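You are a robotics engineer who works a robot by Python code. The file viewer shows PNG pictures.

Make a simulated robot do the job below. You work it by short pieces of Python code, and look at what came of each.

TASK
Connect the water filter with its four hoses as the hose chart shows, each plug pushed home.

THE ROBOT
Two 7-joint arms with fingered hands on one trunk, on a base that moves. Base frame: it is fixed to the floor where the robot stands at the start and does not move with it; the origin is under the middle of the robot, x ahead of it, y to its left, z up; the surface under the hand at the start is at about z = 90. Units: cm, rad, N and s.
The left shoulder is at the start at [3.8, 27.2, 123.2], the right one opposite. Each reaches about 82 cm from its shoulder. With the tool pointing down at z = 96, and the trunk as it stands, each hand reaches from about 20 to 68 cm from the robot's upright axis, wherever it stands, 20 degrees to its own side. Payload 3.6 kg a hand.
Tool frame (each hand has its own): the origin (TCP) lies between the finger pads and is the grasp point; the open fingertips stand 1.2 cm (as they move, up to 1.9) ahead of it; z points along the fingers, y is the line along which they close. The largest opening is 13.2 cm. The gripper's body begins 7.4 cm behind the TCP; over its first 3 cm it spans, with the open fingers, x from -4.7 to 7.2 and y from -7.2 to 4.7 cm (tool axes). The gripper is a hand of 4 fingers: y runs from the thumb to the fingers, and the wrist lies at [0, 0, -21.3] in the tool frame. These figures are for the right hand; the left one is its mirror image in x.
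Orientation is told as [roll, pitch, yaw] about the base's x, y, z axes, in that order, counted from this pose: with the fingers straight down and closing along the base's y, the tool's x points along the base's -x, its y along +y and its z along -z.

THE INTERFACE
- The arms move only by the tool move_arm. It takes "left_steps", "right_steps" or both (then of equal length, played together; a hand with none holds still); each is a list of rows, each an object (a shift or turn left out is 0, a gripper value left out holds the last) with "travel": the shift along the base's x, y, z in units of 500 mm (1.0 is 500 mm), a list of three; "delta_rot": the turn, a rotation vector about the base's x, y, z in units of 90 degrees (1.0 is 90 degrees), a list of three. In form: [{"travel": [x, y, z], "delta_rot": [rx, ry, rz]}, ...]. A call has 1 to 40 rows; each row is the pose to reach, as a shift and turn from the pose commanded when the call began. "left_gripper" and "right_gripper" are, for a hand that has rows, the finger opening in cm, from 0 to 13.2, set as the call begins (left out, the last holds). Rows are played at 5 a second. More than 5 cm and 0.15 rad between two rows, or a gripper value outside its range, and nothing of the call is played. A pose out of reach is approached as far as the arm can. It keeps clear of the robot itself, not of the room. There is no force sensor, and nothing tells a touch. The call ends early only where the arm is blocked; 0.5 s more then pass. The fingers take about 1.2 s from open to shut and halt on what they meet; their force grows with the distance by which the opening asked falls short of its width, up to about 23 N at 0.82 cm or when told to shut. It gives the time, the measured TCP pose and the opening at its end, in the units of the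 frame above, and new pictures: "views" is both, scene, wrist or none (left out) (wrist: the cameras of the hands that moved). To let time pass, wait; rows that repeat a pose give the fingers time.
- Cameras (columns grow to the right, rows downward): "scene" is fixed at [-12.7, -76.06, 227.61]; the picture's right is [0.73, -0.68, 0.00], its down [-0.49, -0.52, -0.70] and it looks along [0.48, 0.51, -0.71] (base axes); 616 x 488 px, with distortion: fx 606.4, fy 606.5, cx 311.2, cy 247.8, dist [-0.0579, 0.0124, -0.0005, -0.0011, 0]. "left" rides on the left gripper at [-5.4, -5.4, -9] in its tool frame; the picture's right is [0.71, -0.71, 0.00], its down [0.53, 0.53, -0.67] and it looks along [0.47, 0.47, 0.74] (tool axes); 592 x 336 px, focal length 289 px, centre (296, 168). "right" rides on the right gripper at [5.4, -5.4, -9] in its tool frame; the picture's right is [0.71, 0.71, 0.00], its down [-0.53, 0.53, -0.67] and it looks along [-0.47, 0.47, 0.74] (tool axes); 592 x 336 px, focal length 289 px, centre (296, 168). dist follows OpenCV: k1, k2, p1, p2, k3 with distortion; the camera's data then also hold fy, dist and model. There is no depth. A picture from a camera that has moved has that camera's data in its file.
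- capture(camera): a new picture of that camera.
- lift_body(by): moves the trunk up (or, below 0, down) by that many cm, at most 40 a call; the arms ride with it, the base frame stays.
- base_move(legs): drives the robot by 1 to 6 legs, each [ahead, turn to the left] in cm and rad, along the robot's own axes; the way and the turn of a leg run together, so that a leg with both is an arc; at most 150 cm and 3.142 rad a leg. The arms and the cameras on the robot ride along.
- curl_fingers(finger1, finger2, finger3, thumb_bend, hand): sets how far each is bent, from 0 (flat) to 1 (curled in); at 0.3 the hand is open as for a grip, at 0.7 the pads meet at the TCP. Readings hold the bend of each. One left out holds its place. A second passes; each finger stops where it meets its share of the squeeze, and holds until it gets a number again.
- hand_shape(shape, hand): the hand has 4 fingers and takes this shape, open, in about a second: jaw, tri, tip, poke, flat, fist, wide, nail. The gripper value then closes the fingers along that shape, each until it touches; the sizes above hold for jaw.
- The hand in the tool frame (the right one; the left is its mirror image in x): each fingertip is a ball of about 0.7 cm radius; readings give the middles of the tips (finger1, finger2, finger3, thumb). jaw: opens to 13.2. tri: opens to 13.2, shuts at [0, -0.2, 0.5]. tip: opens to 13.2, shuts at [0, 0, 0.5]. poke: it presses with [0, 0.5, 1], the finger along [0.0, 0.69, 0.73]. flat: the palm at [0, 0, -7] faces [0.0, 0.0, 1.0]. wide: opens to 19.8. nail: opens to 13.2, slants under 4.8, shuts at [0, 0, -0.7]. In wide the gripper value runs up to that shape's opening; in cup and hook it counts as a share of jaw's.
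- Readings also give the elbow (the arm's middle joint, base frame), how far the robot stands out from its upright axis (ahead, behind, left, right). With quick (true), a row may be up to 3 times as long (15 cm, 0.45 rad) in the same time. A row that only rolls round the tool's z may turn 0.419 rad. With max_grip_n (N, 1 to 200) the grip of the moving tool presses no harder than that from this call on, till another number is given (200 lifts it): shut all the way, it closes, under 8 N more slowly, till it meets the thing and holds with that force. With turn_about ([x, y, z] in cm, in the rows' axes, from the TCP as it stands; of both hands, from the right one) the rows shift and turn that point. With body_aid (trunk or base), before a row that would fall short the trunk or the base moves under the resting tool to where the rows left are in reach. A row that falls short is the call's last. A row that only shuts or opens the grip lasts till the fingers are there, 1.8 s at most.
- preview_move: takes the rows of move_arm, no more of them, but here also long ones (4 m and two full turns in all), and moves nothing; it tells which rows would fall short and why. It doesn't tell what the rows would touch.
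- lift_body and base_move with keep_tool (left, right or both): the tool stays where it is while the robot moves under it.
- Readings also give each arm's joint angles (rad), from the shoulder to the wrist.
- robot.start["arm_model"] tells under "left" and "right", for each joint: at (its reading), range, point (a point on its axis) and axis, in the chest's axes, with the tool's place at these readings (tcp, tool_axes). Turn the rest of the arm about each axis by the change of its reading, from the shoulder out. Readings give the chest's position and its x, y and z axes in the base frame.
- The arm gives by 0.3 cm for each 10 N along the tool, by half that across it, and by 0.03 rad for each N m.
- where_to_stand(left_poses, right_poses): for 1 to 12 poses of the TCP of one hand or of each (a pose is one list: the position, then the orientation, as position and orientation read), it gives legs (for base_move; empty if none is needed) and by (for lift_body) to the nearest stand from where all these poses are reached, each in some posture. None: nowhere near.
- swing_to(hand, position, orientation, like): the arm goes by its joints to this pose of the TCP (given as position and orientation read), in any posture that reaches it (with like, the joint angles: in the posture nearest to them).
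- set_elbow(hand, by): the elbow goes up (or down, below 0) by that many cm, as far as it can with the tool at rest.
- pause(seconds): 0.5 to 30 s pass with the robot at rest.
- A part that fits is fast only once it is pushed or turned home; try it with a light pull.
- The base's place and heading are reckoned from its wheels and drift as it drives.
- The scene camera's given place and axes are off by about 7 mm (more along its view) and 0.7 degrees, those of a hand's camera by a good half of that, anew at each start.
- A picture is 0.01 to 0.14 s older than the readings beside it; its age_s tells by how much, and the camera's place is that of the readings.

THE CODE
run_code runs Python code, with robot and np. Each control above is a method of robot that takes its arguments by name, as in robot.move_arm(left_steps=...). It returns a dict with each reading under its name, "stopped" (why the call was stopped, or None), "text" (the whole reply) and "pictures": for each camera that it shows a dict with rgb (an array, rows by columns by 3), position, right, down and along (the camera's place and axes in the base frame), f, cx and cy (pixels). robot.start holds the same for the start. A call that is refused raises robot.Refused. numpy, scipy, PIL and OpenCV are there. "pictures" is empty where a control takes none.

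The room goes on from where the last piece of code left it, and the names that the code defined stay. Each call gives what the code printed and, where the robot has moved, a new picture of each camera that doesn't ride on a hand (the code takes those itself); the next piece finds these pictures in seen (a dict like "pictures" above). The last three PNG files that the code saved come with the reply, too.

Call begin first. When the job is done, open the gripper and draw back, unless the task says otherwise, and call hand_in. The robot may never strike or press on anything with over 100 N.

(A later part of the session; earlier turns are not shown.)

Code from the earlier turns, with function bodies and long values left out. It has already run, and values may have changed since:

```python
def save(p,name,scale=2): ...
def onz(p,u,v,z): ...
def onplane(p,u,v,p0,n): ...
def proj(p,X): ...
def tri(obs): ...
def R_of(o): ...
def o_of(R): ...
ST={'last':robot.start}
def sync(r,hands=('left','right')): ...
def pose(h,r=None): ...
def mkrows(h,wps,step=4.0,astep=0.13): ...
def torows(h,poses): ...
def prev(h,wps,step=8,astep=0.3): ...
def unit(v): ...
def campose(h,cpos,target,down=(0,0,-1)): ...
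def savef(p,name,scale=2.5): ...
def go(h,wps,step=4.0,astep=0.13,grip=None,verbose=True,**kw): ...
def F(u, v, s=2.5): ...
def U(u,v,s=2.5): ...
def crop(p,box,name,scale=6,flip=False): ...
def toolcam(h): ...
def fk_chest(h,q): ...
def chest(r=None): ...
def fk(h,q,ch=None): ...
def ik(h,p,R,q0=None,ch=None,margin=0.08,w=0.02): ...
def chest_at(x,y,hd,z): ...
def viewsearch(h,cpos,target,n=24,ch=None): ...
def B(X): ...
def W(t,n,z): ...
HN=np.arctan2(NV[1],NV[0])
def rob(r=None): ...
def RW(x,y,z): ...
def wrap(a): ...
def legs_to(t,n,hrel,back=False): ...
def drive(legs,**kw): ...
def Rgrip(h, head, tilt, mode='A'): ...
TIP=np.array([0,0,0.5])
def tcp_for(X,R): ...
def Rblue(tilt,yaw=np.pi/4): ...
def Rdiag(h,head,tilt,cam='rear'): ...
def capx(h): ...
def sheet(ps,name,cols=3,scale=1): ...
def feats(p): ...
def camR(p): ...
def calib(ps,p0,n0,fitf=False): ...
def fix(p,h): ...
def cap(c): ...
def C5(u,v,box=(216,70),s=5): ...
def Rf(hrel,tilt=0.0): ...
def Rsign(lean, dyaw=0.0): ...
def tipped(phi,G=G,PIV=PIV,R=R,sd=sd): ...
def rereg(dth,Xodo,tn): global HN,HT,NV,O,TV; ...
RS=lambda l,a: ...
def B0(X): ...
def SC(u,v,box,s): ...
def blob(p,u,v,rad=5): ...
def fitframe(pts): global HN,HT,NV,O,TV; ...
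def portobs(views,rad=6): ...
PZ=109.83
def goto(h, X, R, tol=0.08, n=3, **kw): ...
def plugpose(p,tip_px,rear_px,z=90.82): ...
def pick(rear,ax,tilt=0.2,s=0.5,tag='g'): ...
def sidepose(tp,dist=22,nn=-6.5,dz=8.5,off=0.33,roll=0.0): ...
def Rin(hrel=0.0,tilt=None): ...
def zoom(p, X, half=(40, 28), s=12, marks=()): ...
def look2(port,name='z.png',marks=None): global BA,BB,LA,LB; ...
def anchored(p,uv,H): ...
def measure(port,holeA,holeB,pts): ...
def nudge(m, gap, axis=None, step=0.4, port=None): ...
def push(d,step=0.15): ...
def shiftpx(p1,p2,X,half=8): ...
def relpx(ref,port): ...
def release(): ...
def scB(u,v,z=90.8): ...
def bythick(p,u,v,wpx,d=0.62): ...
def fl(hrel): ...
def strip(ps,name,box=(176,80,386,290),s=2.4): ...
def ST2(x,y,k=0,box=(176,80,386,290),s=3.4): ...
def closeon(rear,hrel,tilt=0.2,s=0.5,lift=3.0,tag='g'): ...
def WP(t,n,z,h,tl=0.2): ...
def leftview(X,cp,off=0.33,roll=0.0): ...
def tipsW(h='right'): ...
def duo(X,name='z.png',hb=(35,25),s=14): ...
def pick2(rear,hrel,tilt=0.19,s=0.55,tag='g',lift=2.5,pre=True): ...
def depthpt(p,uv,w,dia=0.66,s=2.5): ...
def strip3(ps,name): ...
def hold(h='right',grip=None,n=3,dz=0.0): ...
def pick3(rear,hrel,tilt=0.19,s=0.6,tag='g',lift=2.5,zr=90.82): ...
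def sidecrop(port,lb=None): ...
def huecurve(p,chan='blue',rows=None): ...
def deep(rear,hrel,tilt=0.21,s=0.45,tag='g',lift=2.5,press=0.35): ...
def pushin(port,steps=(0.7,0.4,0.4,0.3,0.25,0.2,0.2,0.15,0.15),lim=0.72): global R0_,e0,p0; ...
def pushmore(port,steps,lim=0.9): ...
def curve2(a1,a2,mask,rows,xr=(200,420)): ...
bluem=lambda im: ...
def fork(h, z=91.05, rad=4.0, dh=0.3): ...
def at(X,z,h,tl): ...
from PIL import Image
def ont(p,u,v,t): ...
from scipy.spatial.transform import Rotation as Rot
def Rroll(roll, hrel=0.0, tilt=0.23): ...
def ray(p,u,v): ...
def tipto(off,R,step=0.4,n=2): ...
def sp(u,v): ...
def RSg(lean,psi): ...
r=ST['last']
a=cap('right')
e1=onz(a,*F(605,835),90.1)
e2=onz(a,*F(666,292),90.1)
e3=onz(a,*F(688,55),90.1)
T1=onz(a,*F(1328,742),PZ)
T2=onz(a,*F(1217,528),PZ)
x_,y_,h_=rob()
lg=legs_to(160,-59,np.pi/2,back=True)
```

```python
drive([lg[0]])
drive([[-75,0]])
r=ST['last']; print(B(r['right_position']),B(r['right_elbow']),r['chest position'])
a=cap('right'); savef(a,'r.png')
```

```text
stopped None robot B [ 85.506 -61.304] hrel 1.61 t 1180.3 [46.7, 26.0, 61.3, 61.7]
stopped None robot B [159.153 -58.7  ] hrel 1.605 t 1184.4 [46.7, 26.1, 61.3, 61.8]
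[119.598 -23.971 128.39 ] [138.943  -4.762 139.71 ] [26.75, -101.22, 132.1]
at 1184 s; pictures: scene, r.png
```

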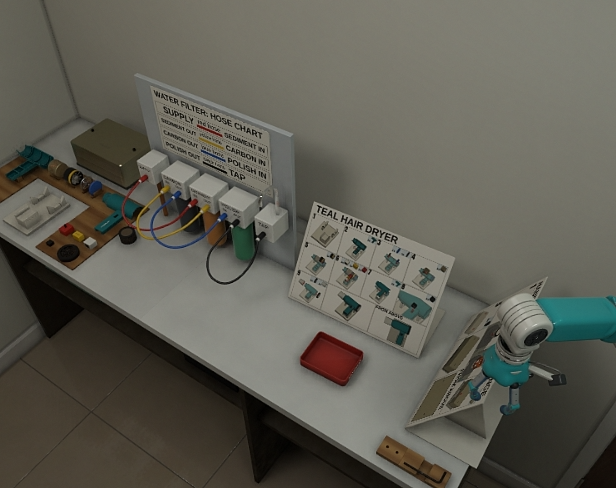

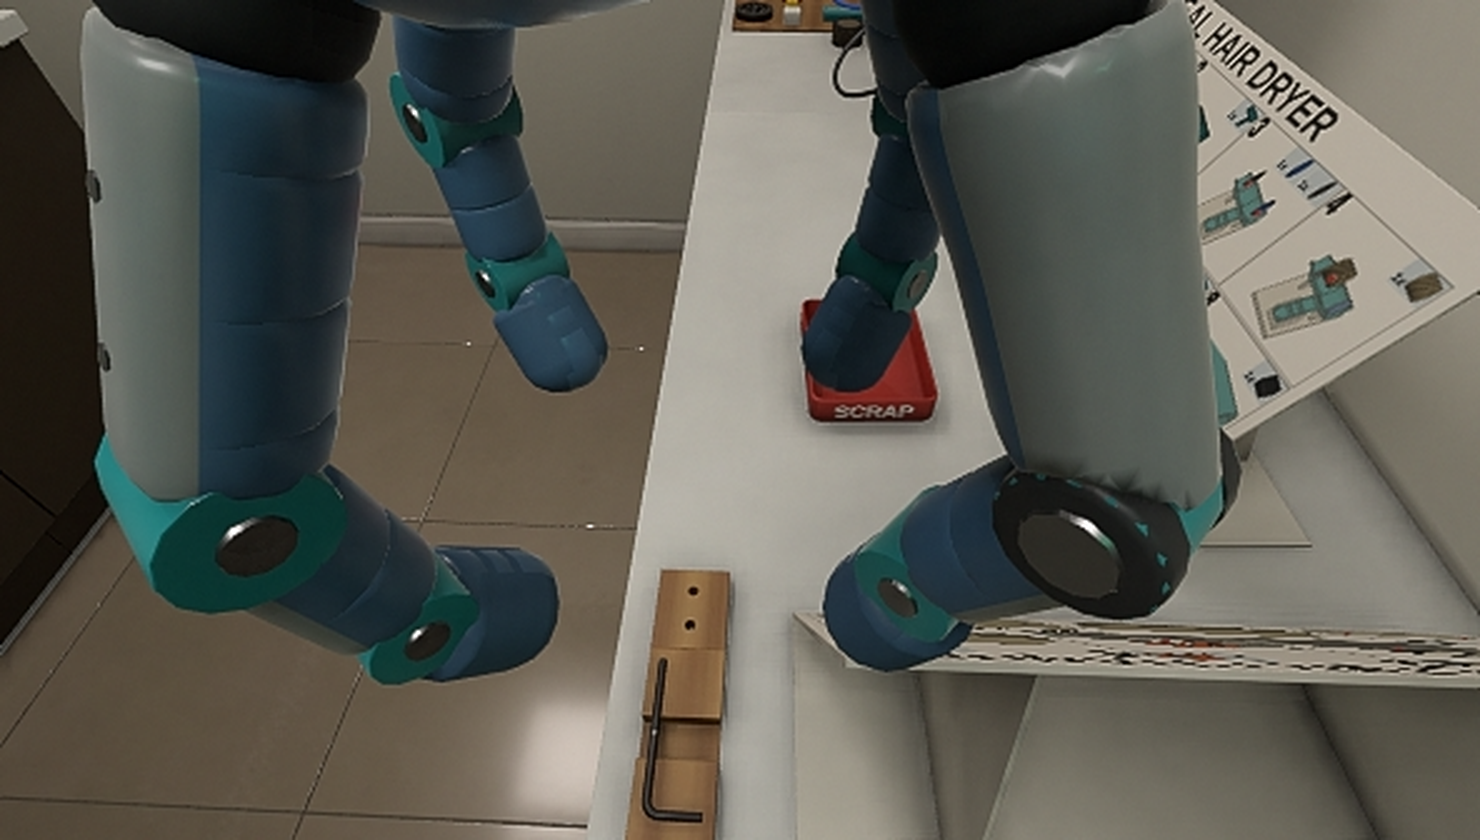

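```python
e1=onz(a,*F(588,835),90.1); e2=onz(a,*F(660,400),90.1); e3=onz(a,*F(720,40),90.1)
print([B(e).round(2) for e in (e1,e2,e3)])
k1=onz(a,*F(846,665),116.2); k2=onz(a,*F(1478,686),116.2); k3=onz(a,*F(793,613),90.3); k4=onz(a,*F(1310,546),90.3)
print([B(e).round(2) for e in (k1,k2,k3,k4)])
print('tray',B(onz(a,*F(815,420),90.2)).round(1),B(onz(a,*F(932,420),90.2)).round(1),'holder',B(onz(a,*F(662,570),91.5)).round(1),B(onz(a,*F(729,571),91.5)).round(1))
```

```text
[array([117.06, -32.37,  90.1 ]), array([ 82.11, -32.36,  90.1 ]), array([ -2.7 , -32.28,  90.1 ])]
[array([117.76, -20.33, 116.2 ]), array([117.57,  -1.85, 116.2 ]), array([102.66, -20.46,  90.3 ]), array([95.4 , 18.58, 90.3 ])]
tray [ 84.  -18.4  90.2] [83.6 -8.2 90.2] holder [100.3 -29.9  91.5] [100.2 -25.1  91.5]
at 1184 s; pictures: none, as the robot has not moved
```

```python
PSI0=-np.pi/2+0.01
def SG(t,n,z,lean,psi):
    R=RSg(lean,psi); return (tcp_for(W(t,n,z),R),R)
up0=np.array([np.sin(0.526),0,np.cos(0.526)])
Gp=np.array([116.25,0.65,113.8])
w1=[SG(121,-12,127,0.2,-0.7),SG(*(Gp+12*up0),0.526,PSI0),SG(*(Gp+7*up0),0.526,PSI0)]
r=prev('right',w1)
if 'every row is in reach' in r['text']:
    go('right',w1,step=2.5,astep=0.1,grip=6)
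    a=cap('right'); savef(a,'r.png'); print(B(ST['last']['right_elbow']))
```

```text
every row is in reach
right fingertips at the last pose, as now bent (base frame): [[71.3, -46.8, 121.2], [76.4, -45.4, 121.2], [77.6, -49.8, 118.6], [72.5, -51.2, 118.6]]
right at [ 74.48 -48.57 120.22] err [-0.029 -0.142 -0.066] [ 0.     0.002 -0.   ] open 6.02 q [ 0.831  2.189 -1.168  1.883  2.063 -0.698  0.686] t 1188.8
[158.288  -3.472 147.64 ]
at 1189 s; pictures: scene, r.png
```

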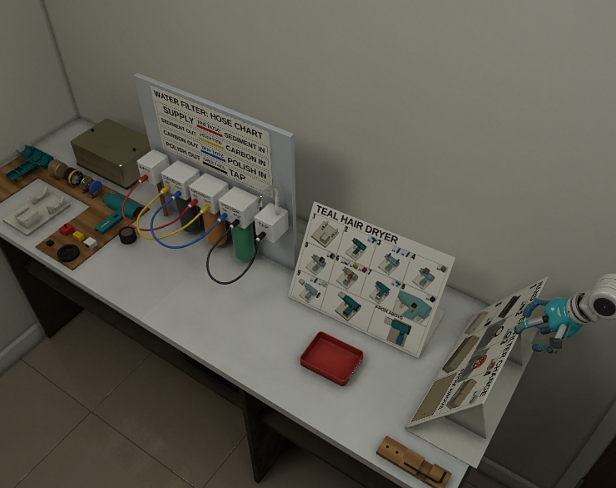

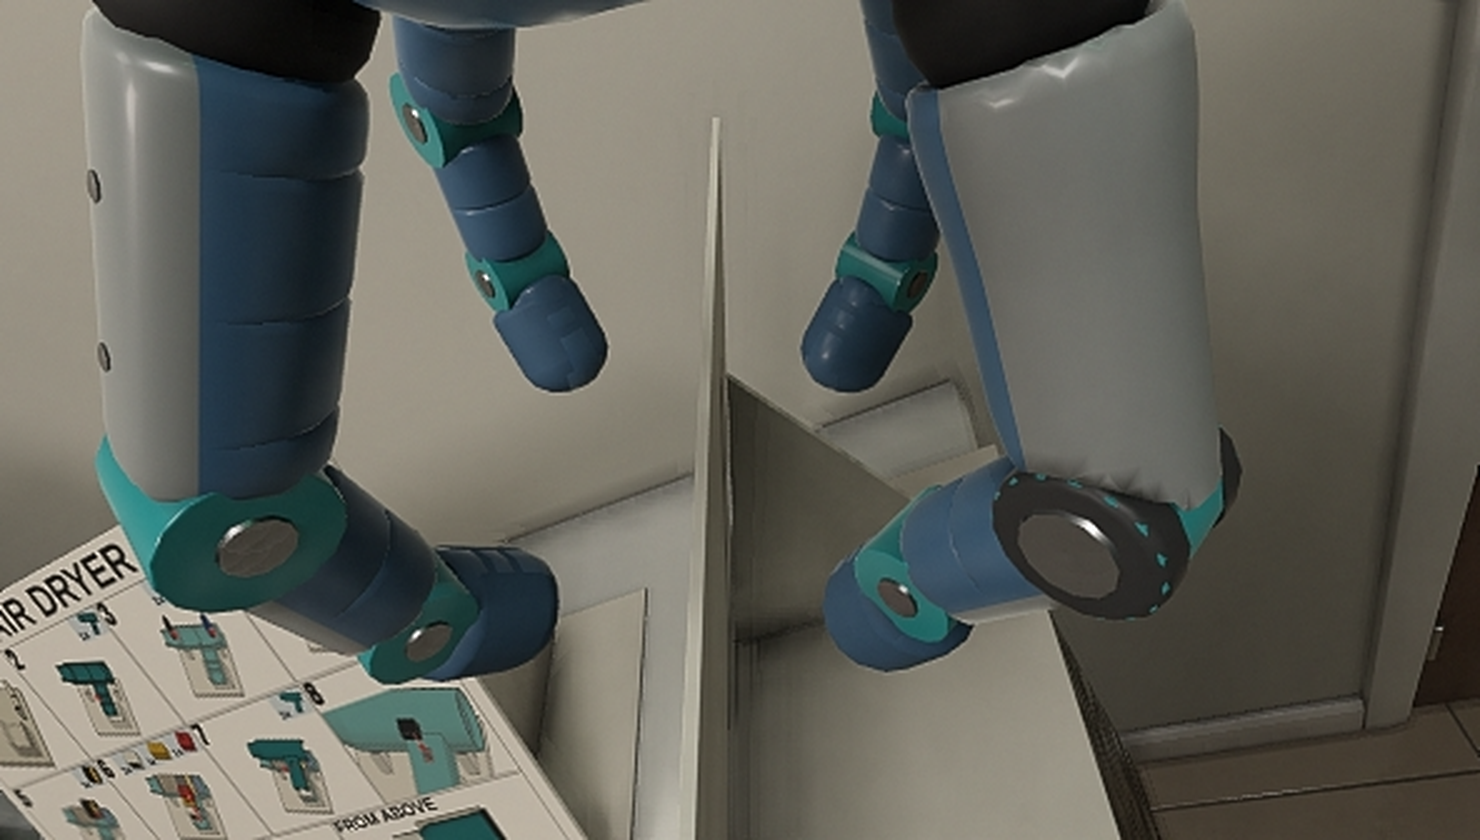

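```python
go('right',[SG(*Gp,0.526,PSI0)],step=1.2,grip=6)
a1=cap('right')
hold(grip=0,n=8)
a=cap('right'); savef(a,'r.png'); print(tipsW().round(2), ST['last']['right_opening'])
```

```text
right at [ 73.58 -45.24 114.21] err [-0.035 -0.211 -0.022] [ 0.     0.002 -0.   ] open 6.02 q [ 0.759  2.007 -1.175  1.798  1.913 -0.607  0.782] t 1190.5
[[115.91  -0.09 114.21]
 [115.93   1.17 114.2 ]
 [116.84   1.07 113.57]
 [116.79   0.18 113.57]] 0.44
at 1195 s; pictures: scene, r.png
```

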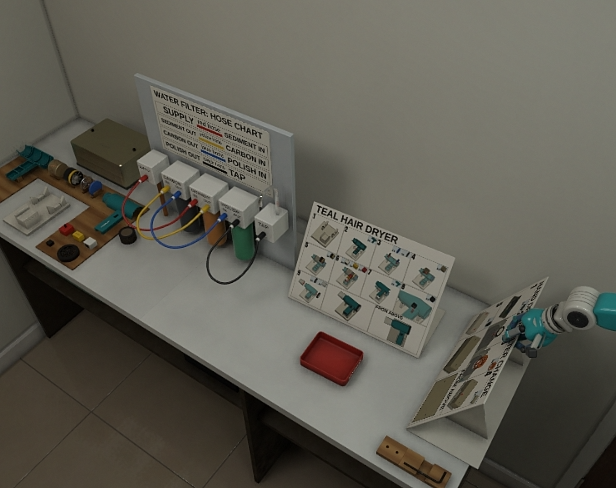

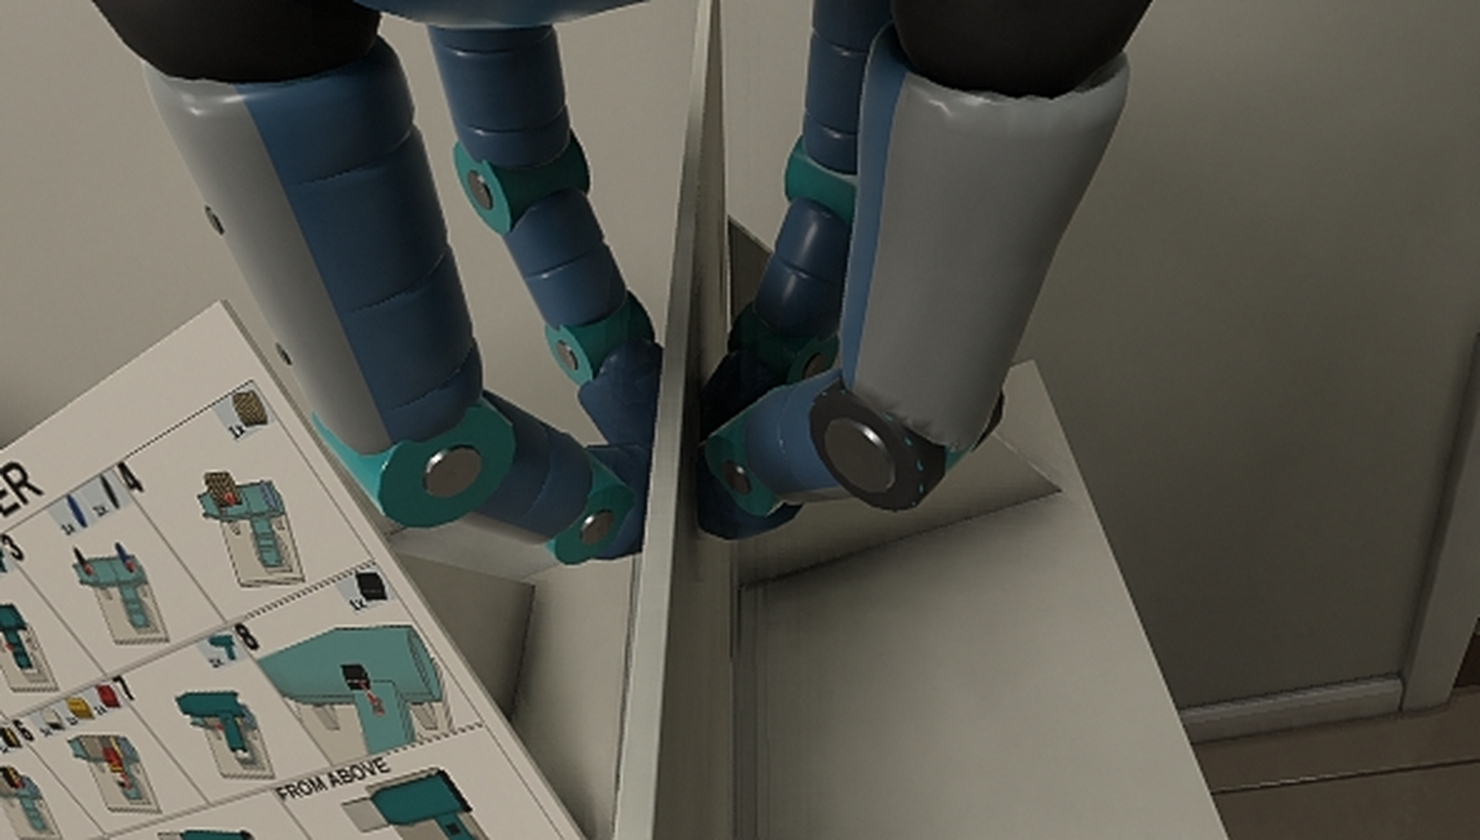

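```python
def arc(ft,fn,psi,al,lift=0.0):
    # front-edge middle at (ft,fn); al = lean
    b=np.array([-np.sin(psi),np.cos(psi)])
    q=np.array([ft,fn])+b*27.4*np.sin(al)
    return SG(q[0],q[1],90.1+27.4*np.cos(al)+lift,al,psi)
FT=116.25-27.4*np.sin(0.526)
w=[arc(FT,0.65,PSI0,al,lf) for al,lf in ((0.45,0.0),(0.38,0.05),(0.3,0.1),(0.3,3.0))]
go('right',w,step=0.8,astep=0.03)
a=cap('right'); savef(a,'r.png'); print(ST['last']['right_opening'])
```

```text
right at [ 72.16 -39.44 119.88] err [-0.066 -0.005  0.126] [0.004 0.003 0.001] open 0.38 q [ 1.004  1.705 -0.998  1.412  1.782 -1.269  0.791] t 1198.4
0.38
at 1198 s; pictures: scene, r.png
```

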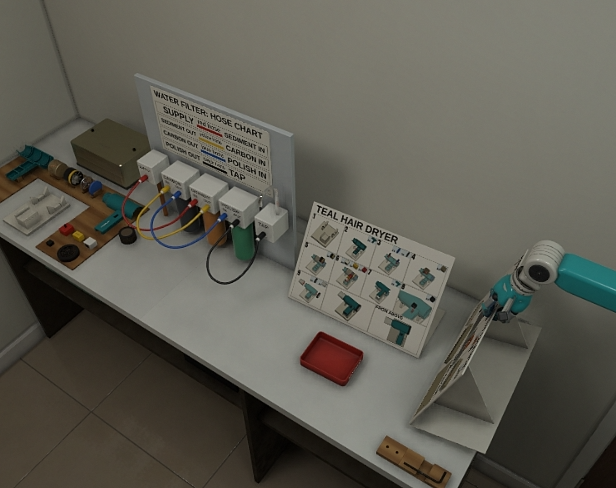

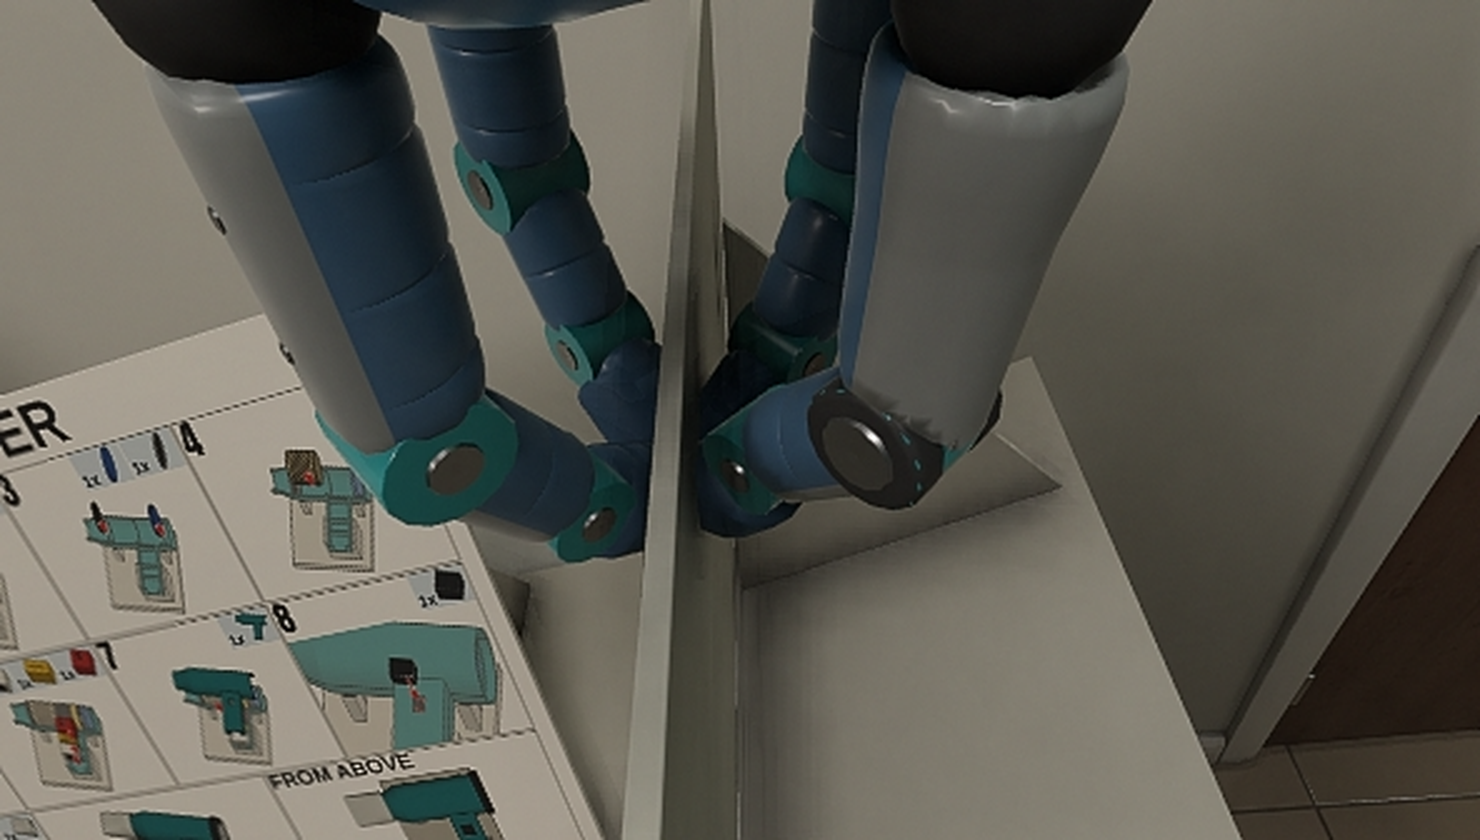

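```python
w=[SG(111,0.65,125,0.3,PSI0),SG(119,-10,125,0.3,PSI0),SG(120,-13,125,0.3,-0.9),SG(119,-17,125,0.3,-0.4),SG(114,-20,125,0.3,0.0)]
r=prev('right',w)
if 'every row is in reach' in r['text']:
    go('right',w[:3],step=1.0,astep=0.04)
    a=cap('right'); savef(a,'r.png')
```

```text
every row is in reach
right fingertips at the last pose, as now bent (base frame): [[52.6, -48.7, 125.3], [52.3, -47.5, 125.3], [53.3, -47.4, 125.0], [53.5, -48.3, 124.9]]
right at [ 61.43 -52.08 125.53] err [ 0.01  -0.105  0.052] [0.001 0.005 0.001] open 0.41 q [ 1.04   1.981 -0.915  1.943  2.063 -1.293  0.435] t 1206.5
at 1206 s; pictures: scene, r.png
```

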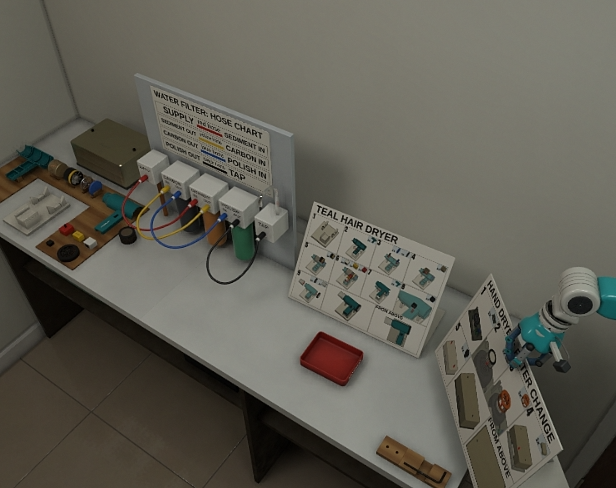

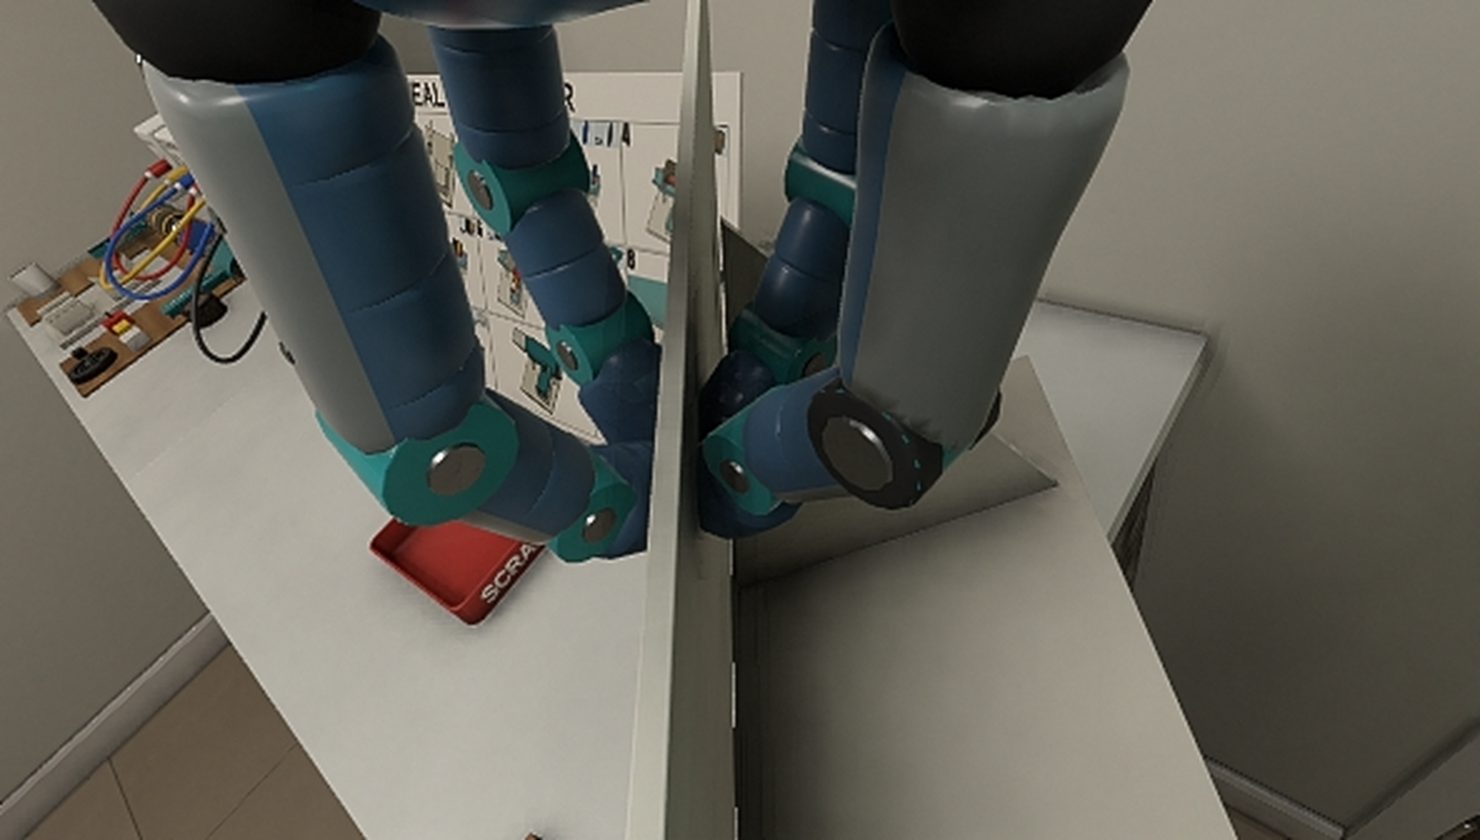

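```python
go('right',w[3:],step=1.0,astep=0.04)
drive([[34,-0.02]])
r=ST['last']; print(B(r['right_position']),B(r['right_elbow']))
a=cap('right'); savef(a,'r.png')
```

```text
right at [ 53.16 -48.01 125.52] err [ 0.011 -0.182  0.042] [-0.001 -0.     0.002] open 0.43 q [ 1.222  1.524 -0.918  1.628  2.023 -1.644 -0.284] t 1211.6
stopped None robot B [125.717 -60.056] hrel 1.588 t 1214.4 [48.2, 26.0, 61.3, 62.5]
[ 81.134 -20.23  125.52 ] [107.996  -4.167 139.38 ]
at 1214 s; pictures: scene, r.png
```

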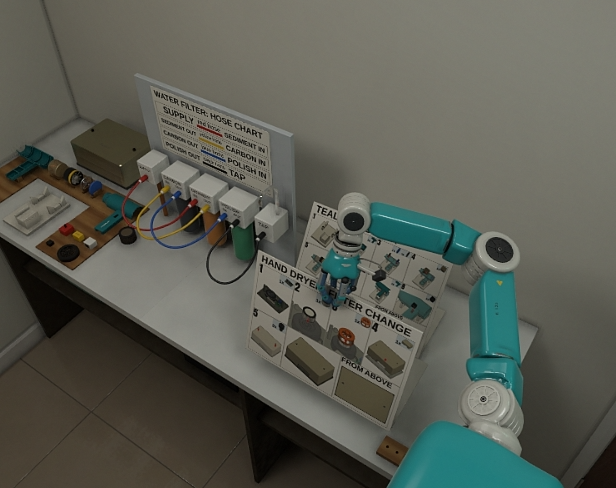

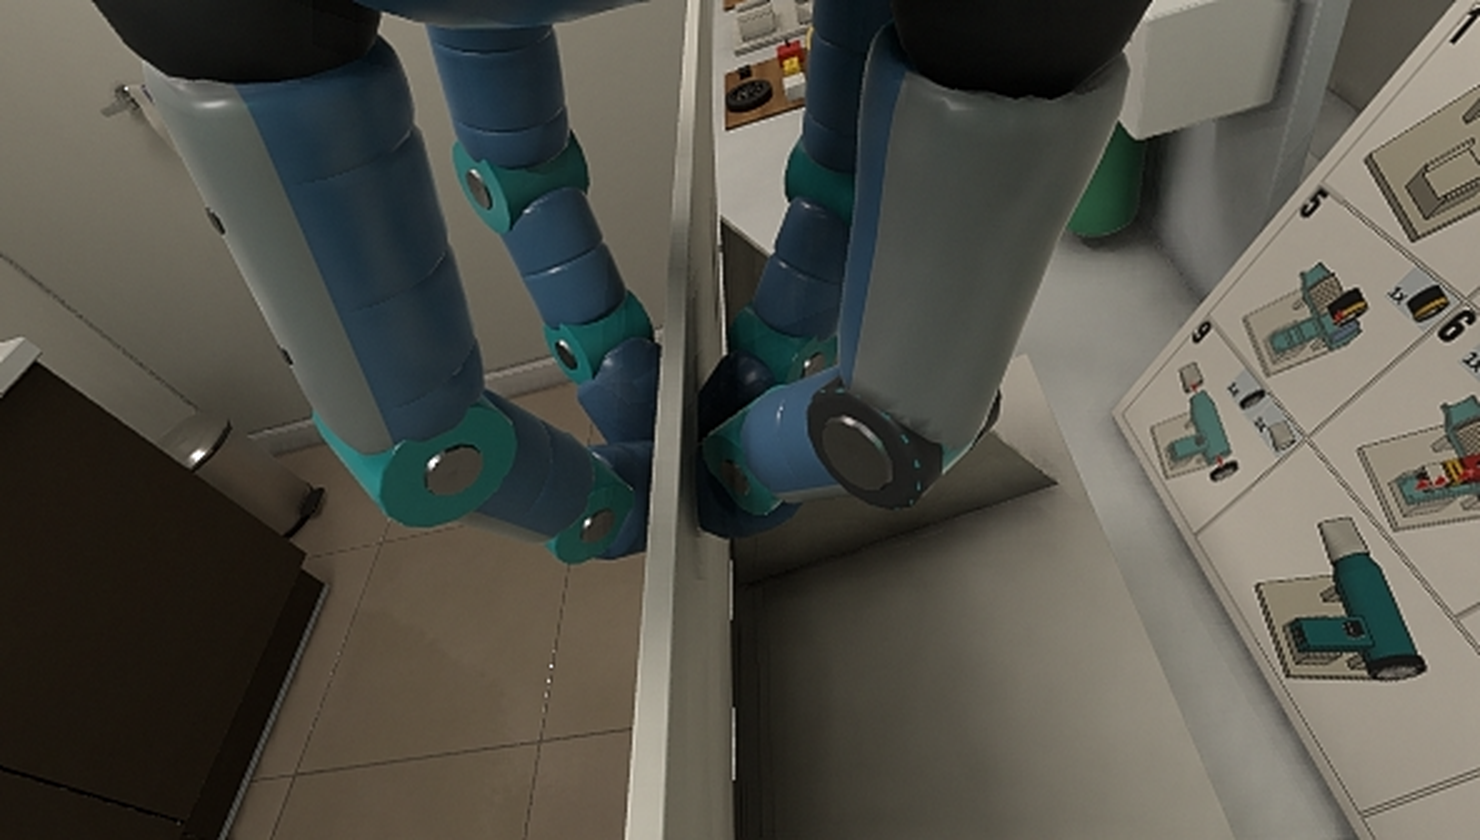

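```python
w=[SG(79,-31,122.5,0.3,0.0)]
r=prev('right',w)
if 'every row is in reach' in r['text']:
    go('right',w,step=1.0,astep=0.04)
    drive([[25,-0.015]])
    r=ST['last']; print(B(r['right_position']),B(r['right_elbow']))
    a=cap('right'); savef(a,'r.png')
```

```text
every row is in reach
right fingertips at the last pose, as now bent (base frame): [[33.0, -17.6, 122.7], [32.6, -16.4, 122.7], [33.7, -16.3, 122.4], [33.9, -17.2, 122.3]]
right at [ 33.62 -16.91 122.99] err [ 0.016 -0.131  0.012] [ 0.002  0.002 -0.007] open 0.4 q [ 1.272  1.299 -0.942  1.724  1.918 -1.559 -0.016] t 1217.4
stopped None robot B [100.732 -60.772] hrel 1.582 t 1219.8 [50.7, 25.7, 61.3, 59.6]
[ 54.666 -30.906 123.01 ] [ 77.814  -7.972 137.58 ]
at 1220 s; pictures: scene, r.png
```

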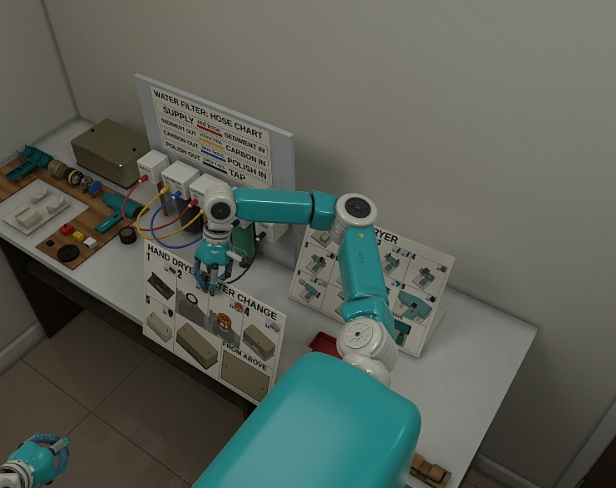

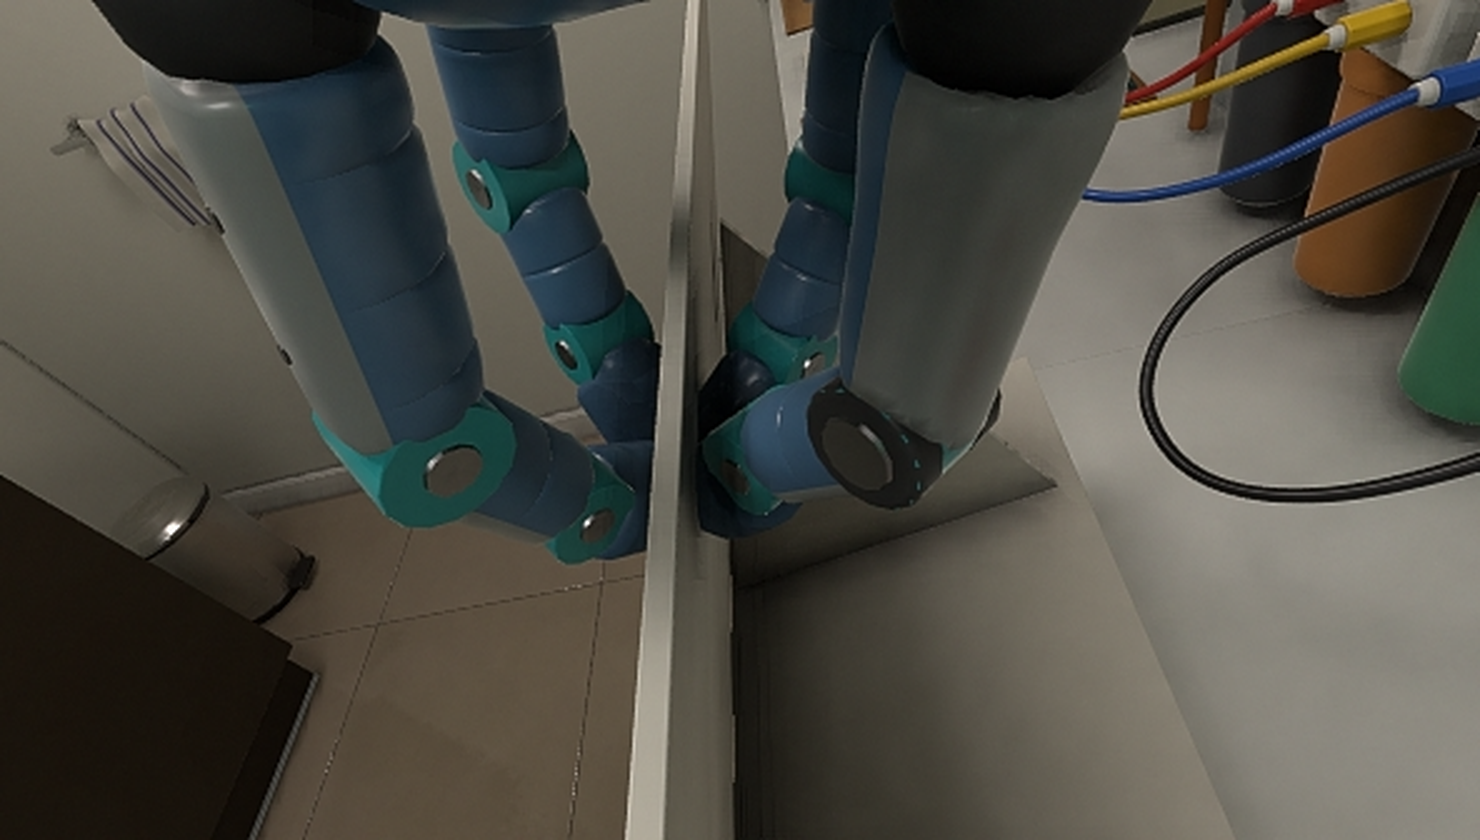

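```python
drive([[28,-0.01]])
r=ST['last']; print(B(r['right_position']),B(r['right_elbow']))
a=cap('right'); savef(a,'r.png')
s=cap('scene'); Image.fromarray(s['rgb']).crop((60,150,300,380)).resize((1200,1150),Image.BICUBIC).save('s.png')
```

```text
stopped None robot B [ 73.304 -60.793] hrel 1.577 t 1222.4 [50.7, 26.0, 61.3, 59.6]
[ 27.057 -30.828 122.92 ] [ 50.398  -7.83  137.71 ]
at 1222 s; pictures: scene, r.png, s.png
```

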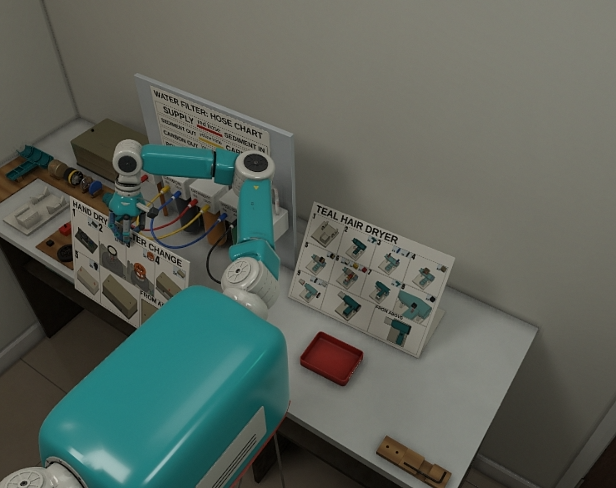

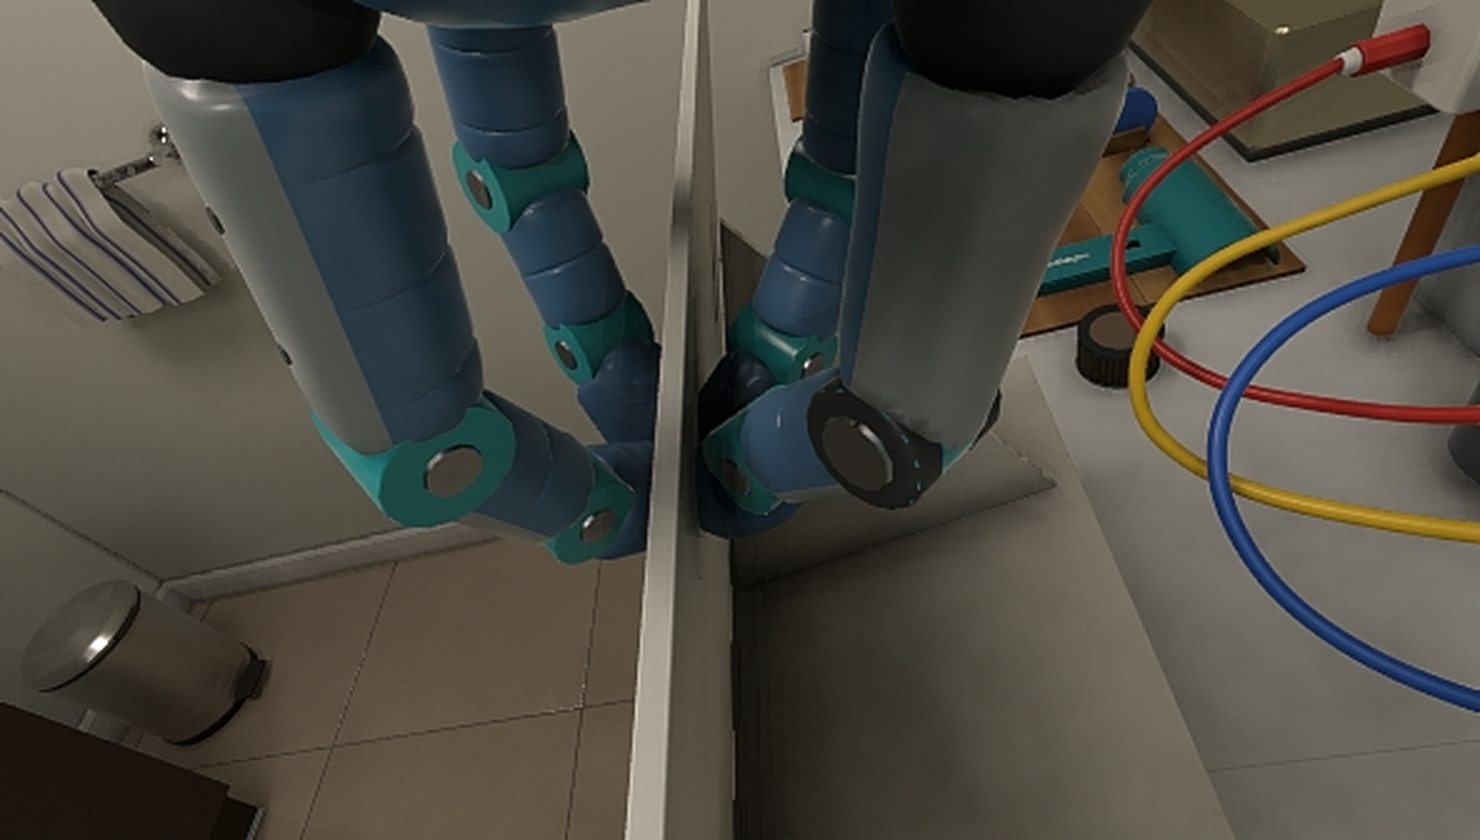

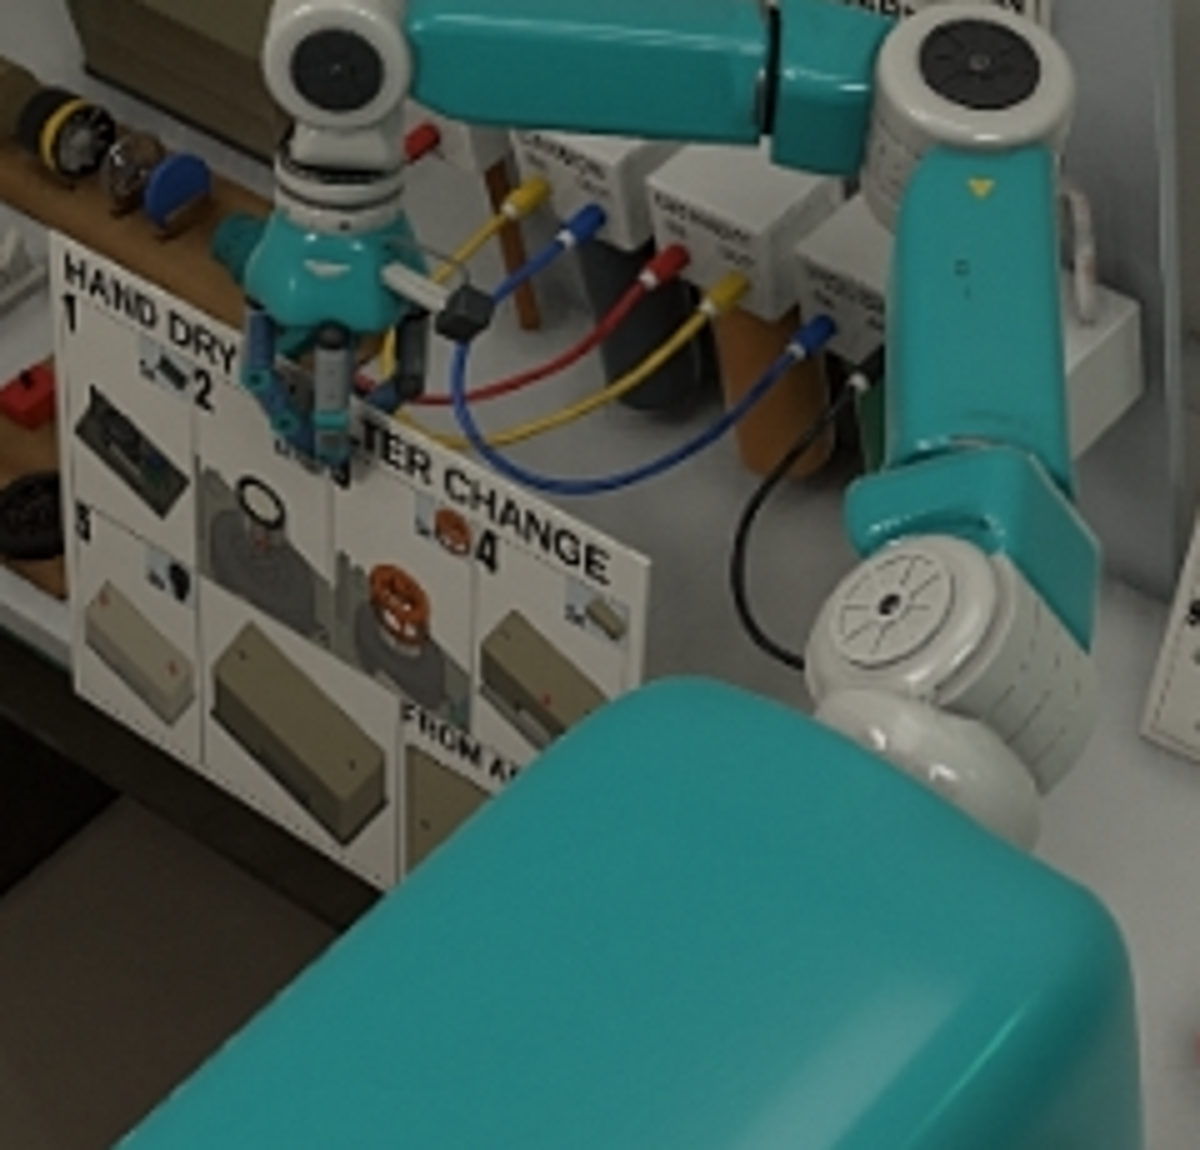

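```python
T1=onz(a,*F(1338,63),PZ); print('SUP collar',B(T1).round(2))
print('kit mat corner',B(onz(a,*F(1306,270),90.3)).round(1),'pipe foot',B(onz(a,*F(1383,328),90.1)).round(1),'black part',B(onz(a,*F(1118,328),93.3)).round(1))
for z in (124.5,125,125.5): print(z,scB(60+52/5,150+228/5,z).round(1),scB(60+650/5,150+557/5,z).round(1))
print('front left foot',[scB(60+77/5,150+695/5,z).round(1) for z in (95.5,96.3,97)])
s0_=robot.start['pictures']['scene']
Image.fromarray(s0_['rgb']).crop((60,150,300,380)).resize((1200,1150),Image.BICUBIC).save('s.png')
print(B(pose('right')[0]+pose('right')[1]@TIP))
```

```text
SUP collar [  0.05  -4.53 109.83]
kit mat corner [-6.8  1.9 90.3] pipe foot [-0.3  3.2 90.1] black part [ -2.4 -12.3  93.3]
124.5 [  4.3 -28.9 124.5] [ 46.7 -29.2 124.5]
125 [  4.9 -29.3 125. ] [ 47.  -29.5 125. ]
125.5 [  5.5 -29.6 125.5] [ 47.4 -29.8 125.5]
front left foot [array([  4.6, -37.7,  95.5]), array([  5.3, -38.1,  96.3]), array([  5.9, -38.4,  97. ])]
[ 27.053 -30.976 122.443]
at 1222 s; pictures: s.png
```

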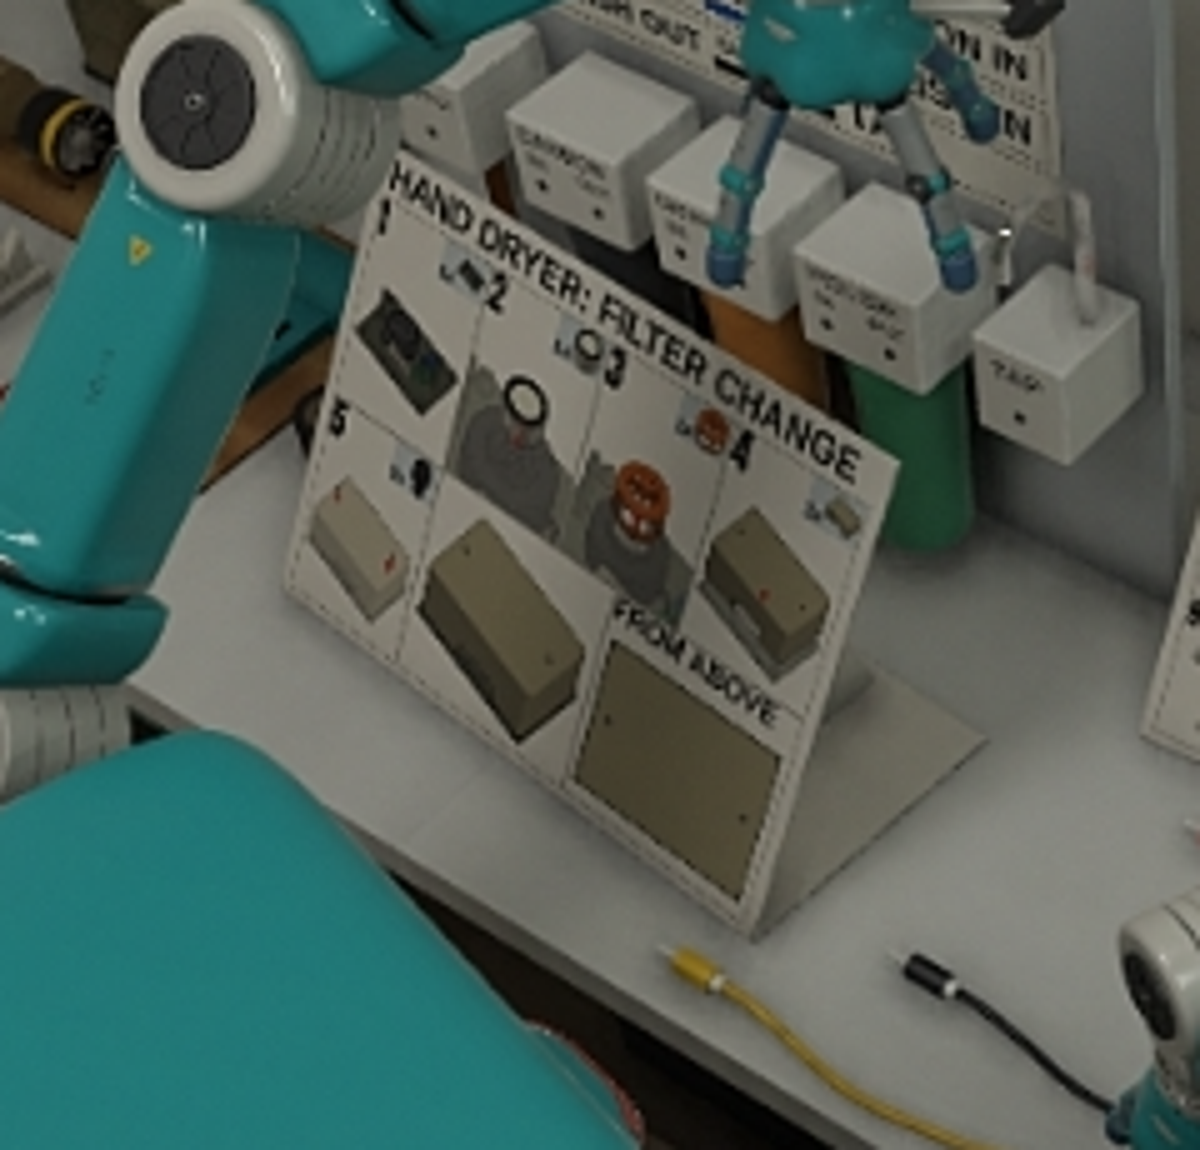

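```python
def sp(u,v): return (60+u/5,150+v/5)
ORIG={}
for nm_,uv,z in [('FL',(285,590),90.3),('FR',(752,940),90.3),('RR',(987,740),90.3),('TL',(398,150),116.2),('TR',(900,463),116.2)]:
    ORIG[nm_]=scB(*sp(*uv),z); print(nm_,ORIG[nm_].round(2))
Xg=pose('right')[0]+pose('right')[1]@TIP
rereg(0.0,Xg,(26.3,-29.9))
print(B(Xg),B(T1))
Rm=pose('right')[1]; print(Rot.from_matrix(Rm@RSg(0.3,0).T).as_rotvec())
```

```text
FL [  3.93 -22.4   90.3 ]
FR [ 45.3  -26.49  90.3 ]
RR [47.35 -7.68 90.3 ]
TL [  6.17  -7.66 116.2 ]
TR [ 46.72 -11.6  116.2 ]
[ 26.3   -29.9   122.443] [ -0.699  -3.453 109.83 ]
[ 0.001  0.003 -0.02 ]
at 1222 s; pictures: none, as the robot has not moved
```

```python
PSI1=-0.072
FTn=(24.8,-27.4)
w=[arc(25.3,-37.5,-0.03,0.3,3.3),arc(24.7,-33,PSI1,0.3,3.3),arc(24.65,-30.6,PSI1,0.3,3.3)]
w2=[arc(*FTn,PSI1,0.3,0.15)]+[arc(*FTn,PSI1,al,0.0) for al in (0.38,0.45,0.526)]
r=prev('right',w+w2)
if 'every row is in reach' in r['text']:
    go('right',w,step=0.8,astep=0.03)
    a=cap('right'); savef(a,'r.png'); print(B(ST['last']['right_elbow']))
```

```text
every row is in reach
right fingertips at the last pose, as now bent (base frame): [[35.3, 37.4, 114.2], [35.0, 38.7, 114.2], [36.0, 38.6, 113.6], [36.1, 37.8, 113.5]]
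right at [ 27.05  36.46 119.96] err [-0.222  0.098 -0.094] [-0.001  0.004  0.001] open 0.4 q [ 1.152  1.382 -0.927  1.609  1.908 -1.538 -0.201] t 1226.5
[ 52.001  -5.223 136.45 ]
at 1226 s; pictures: scene, r.png
```

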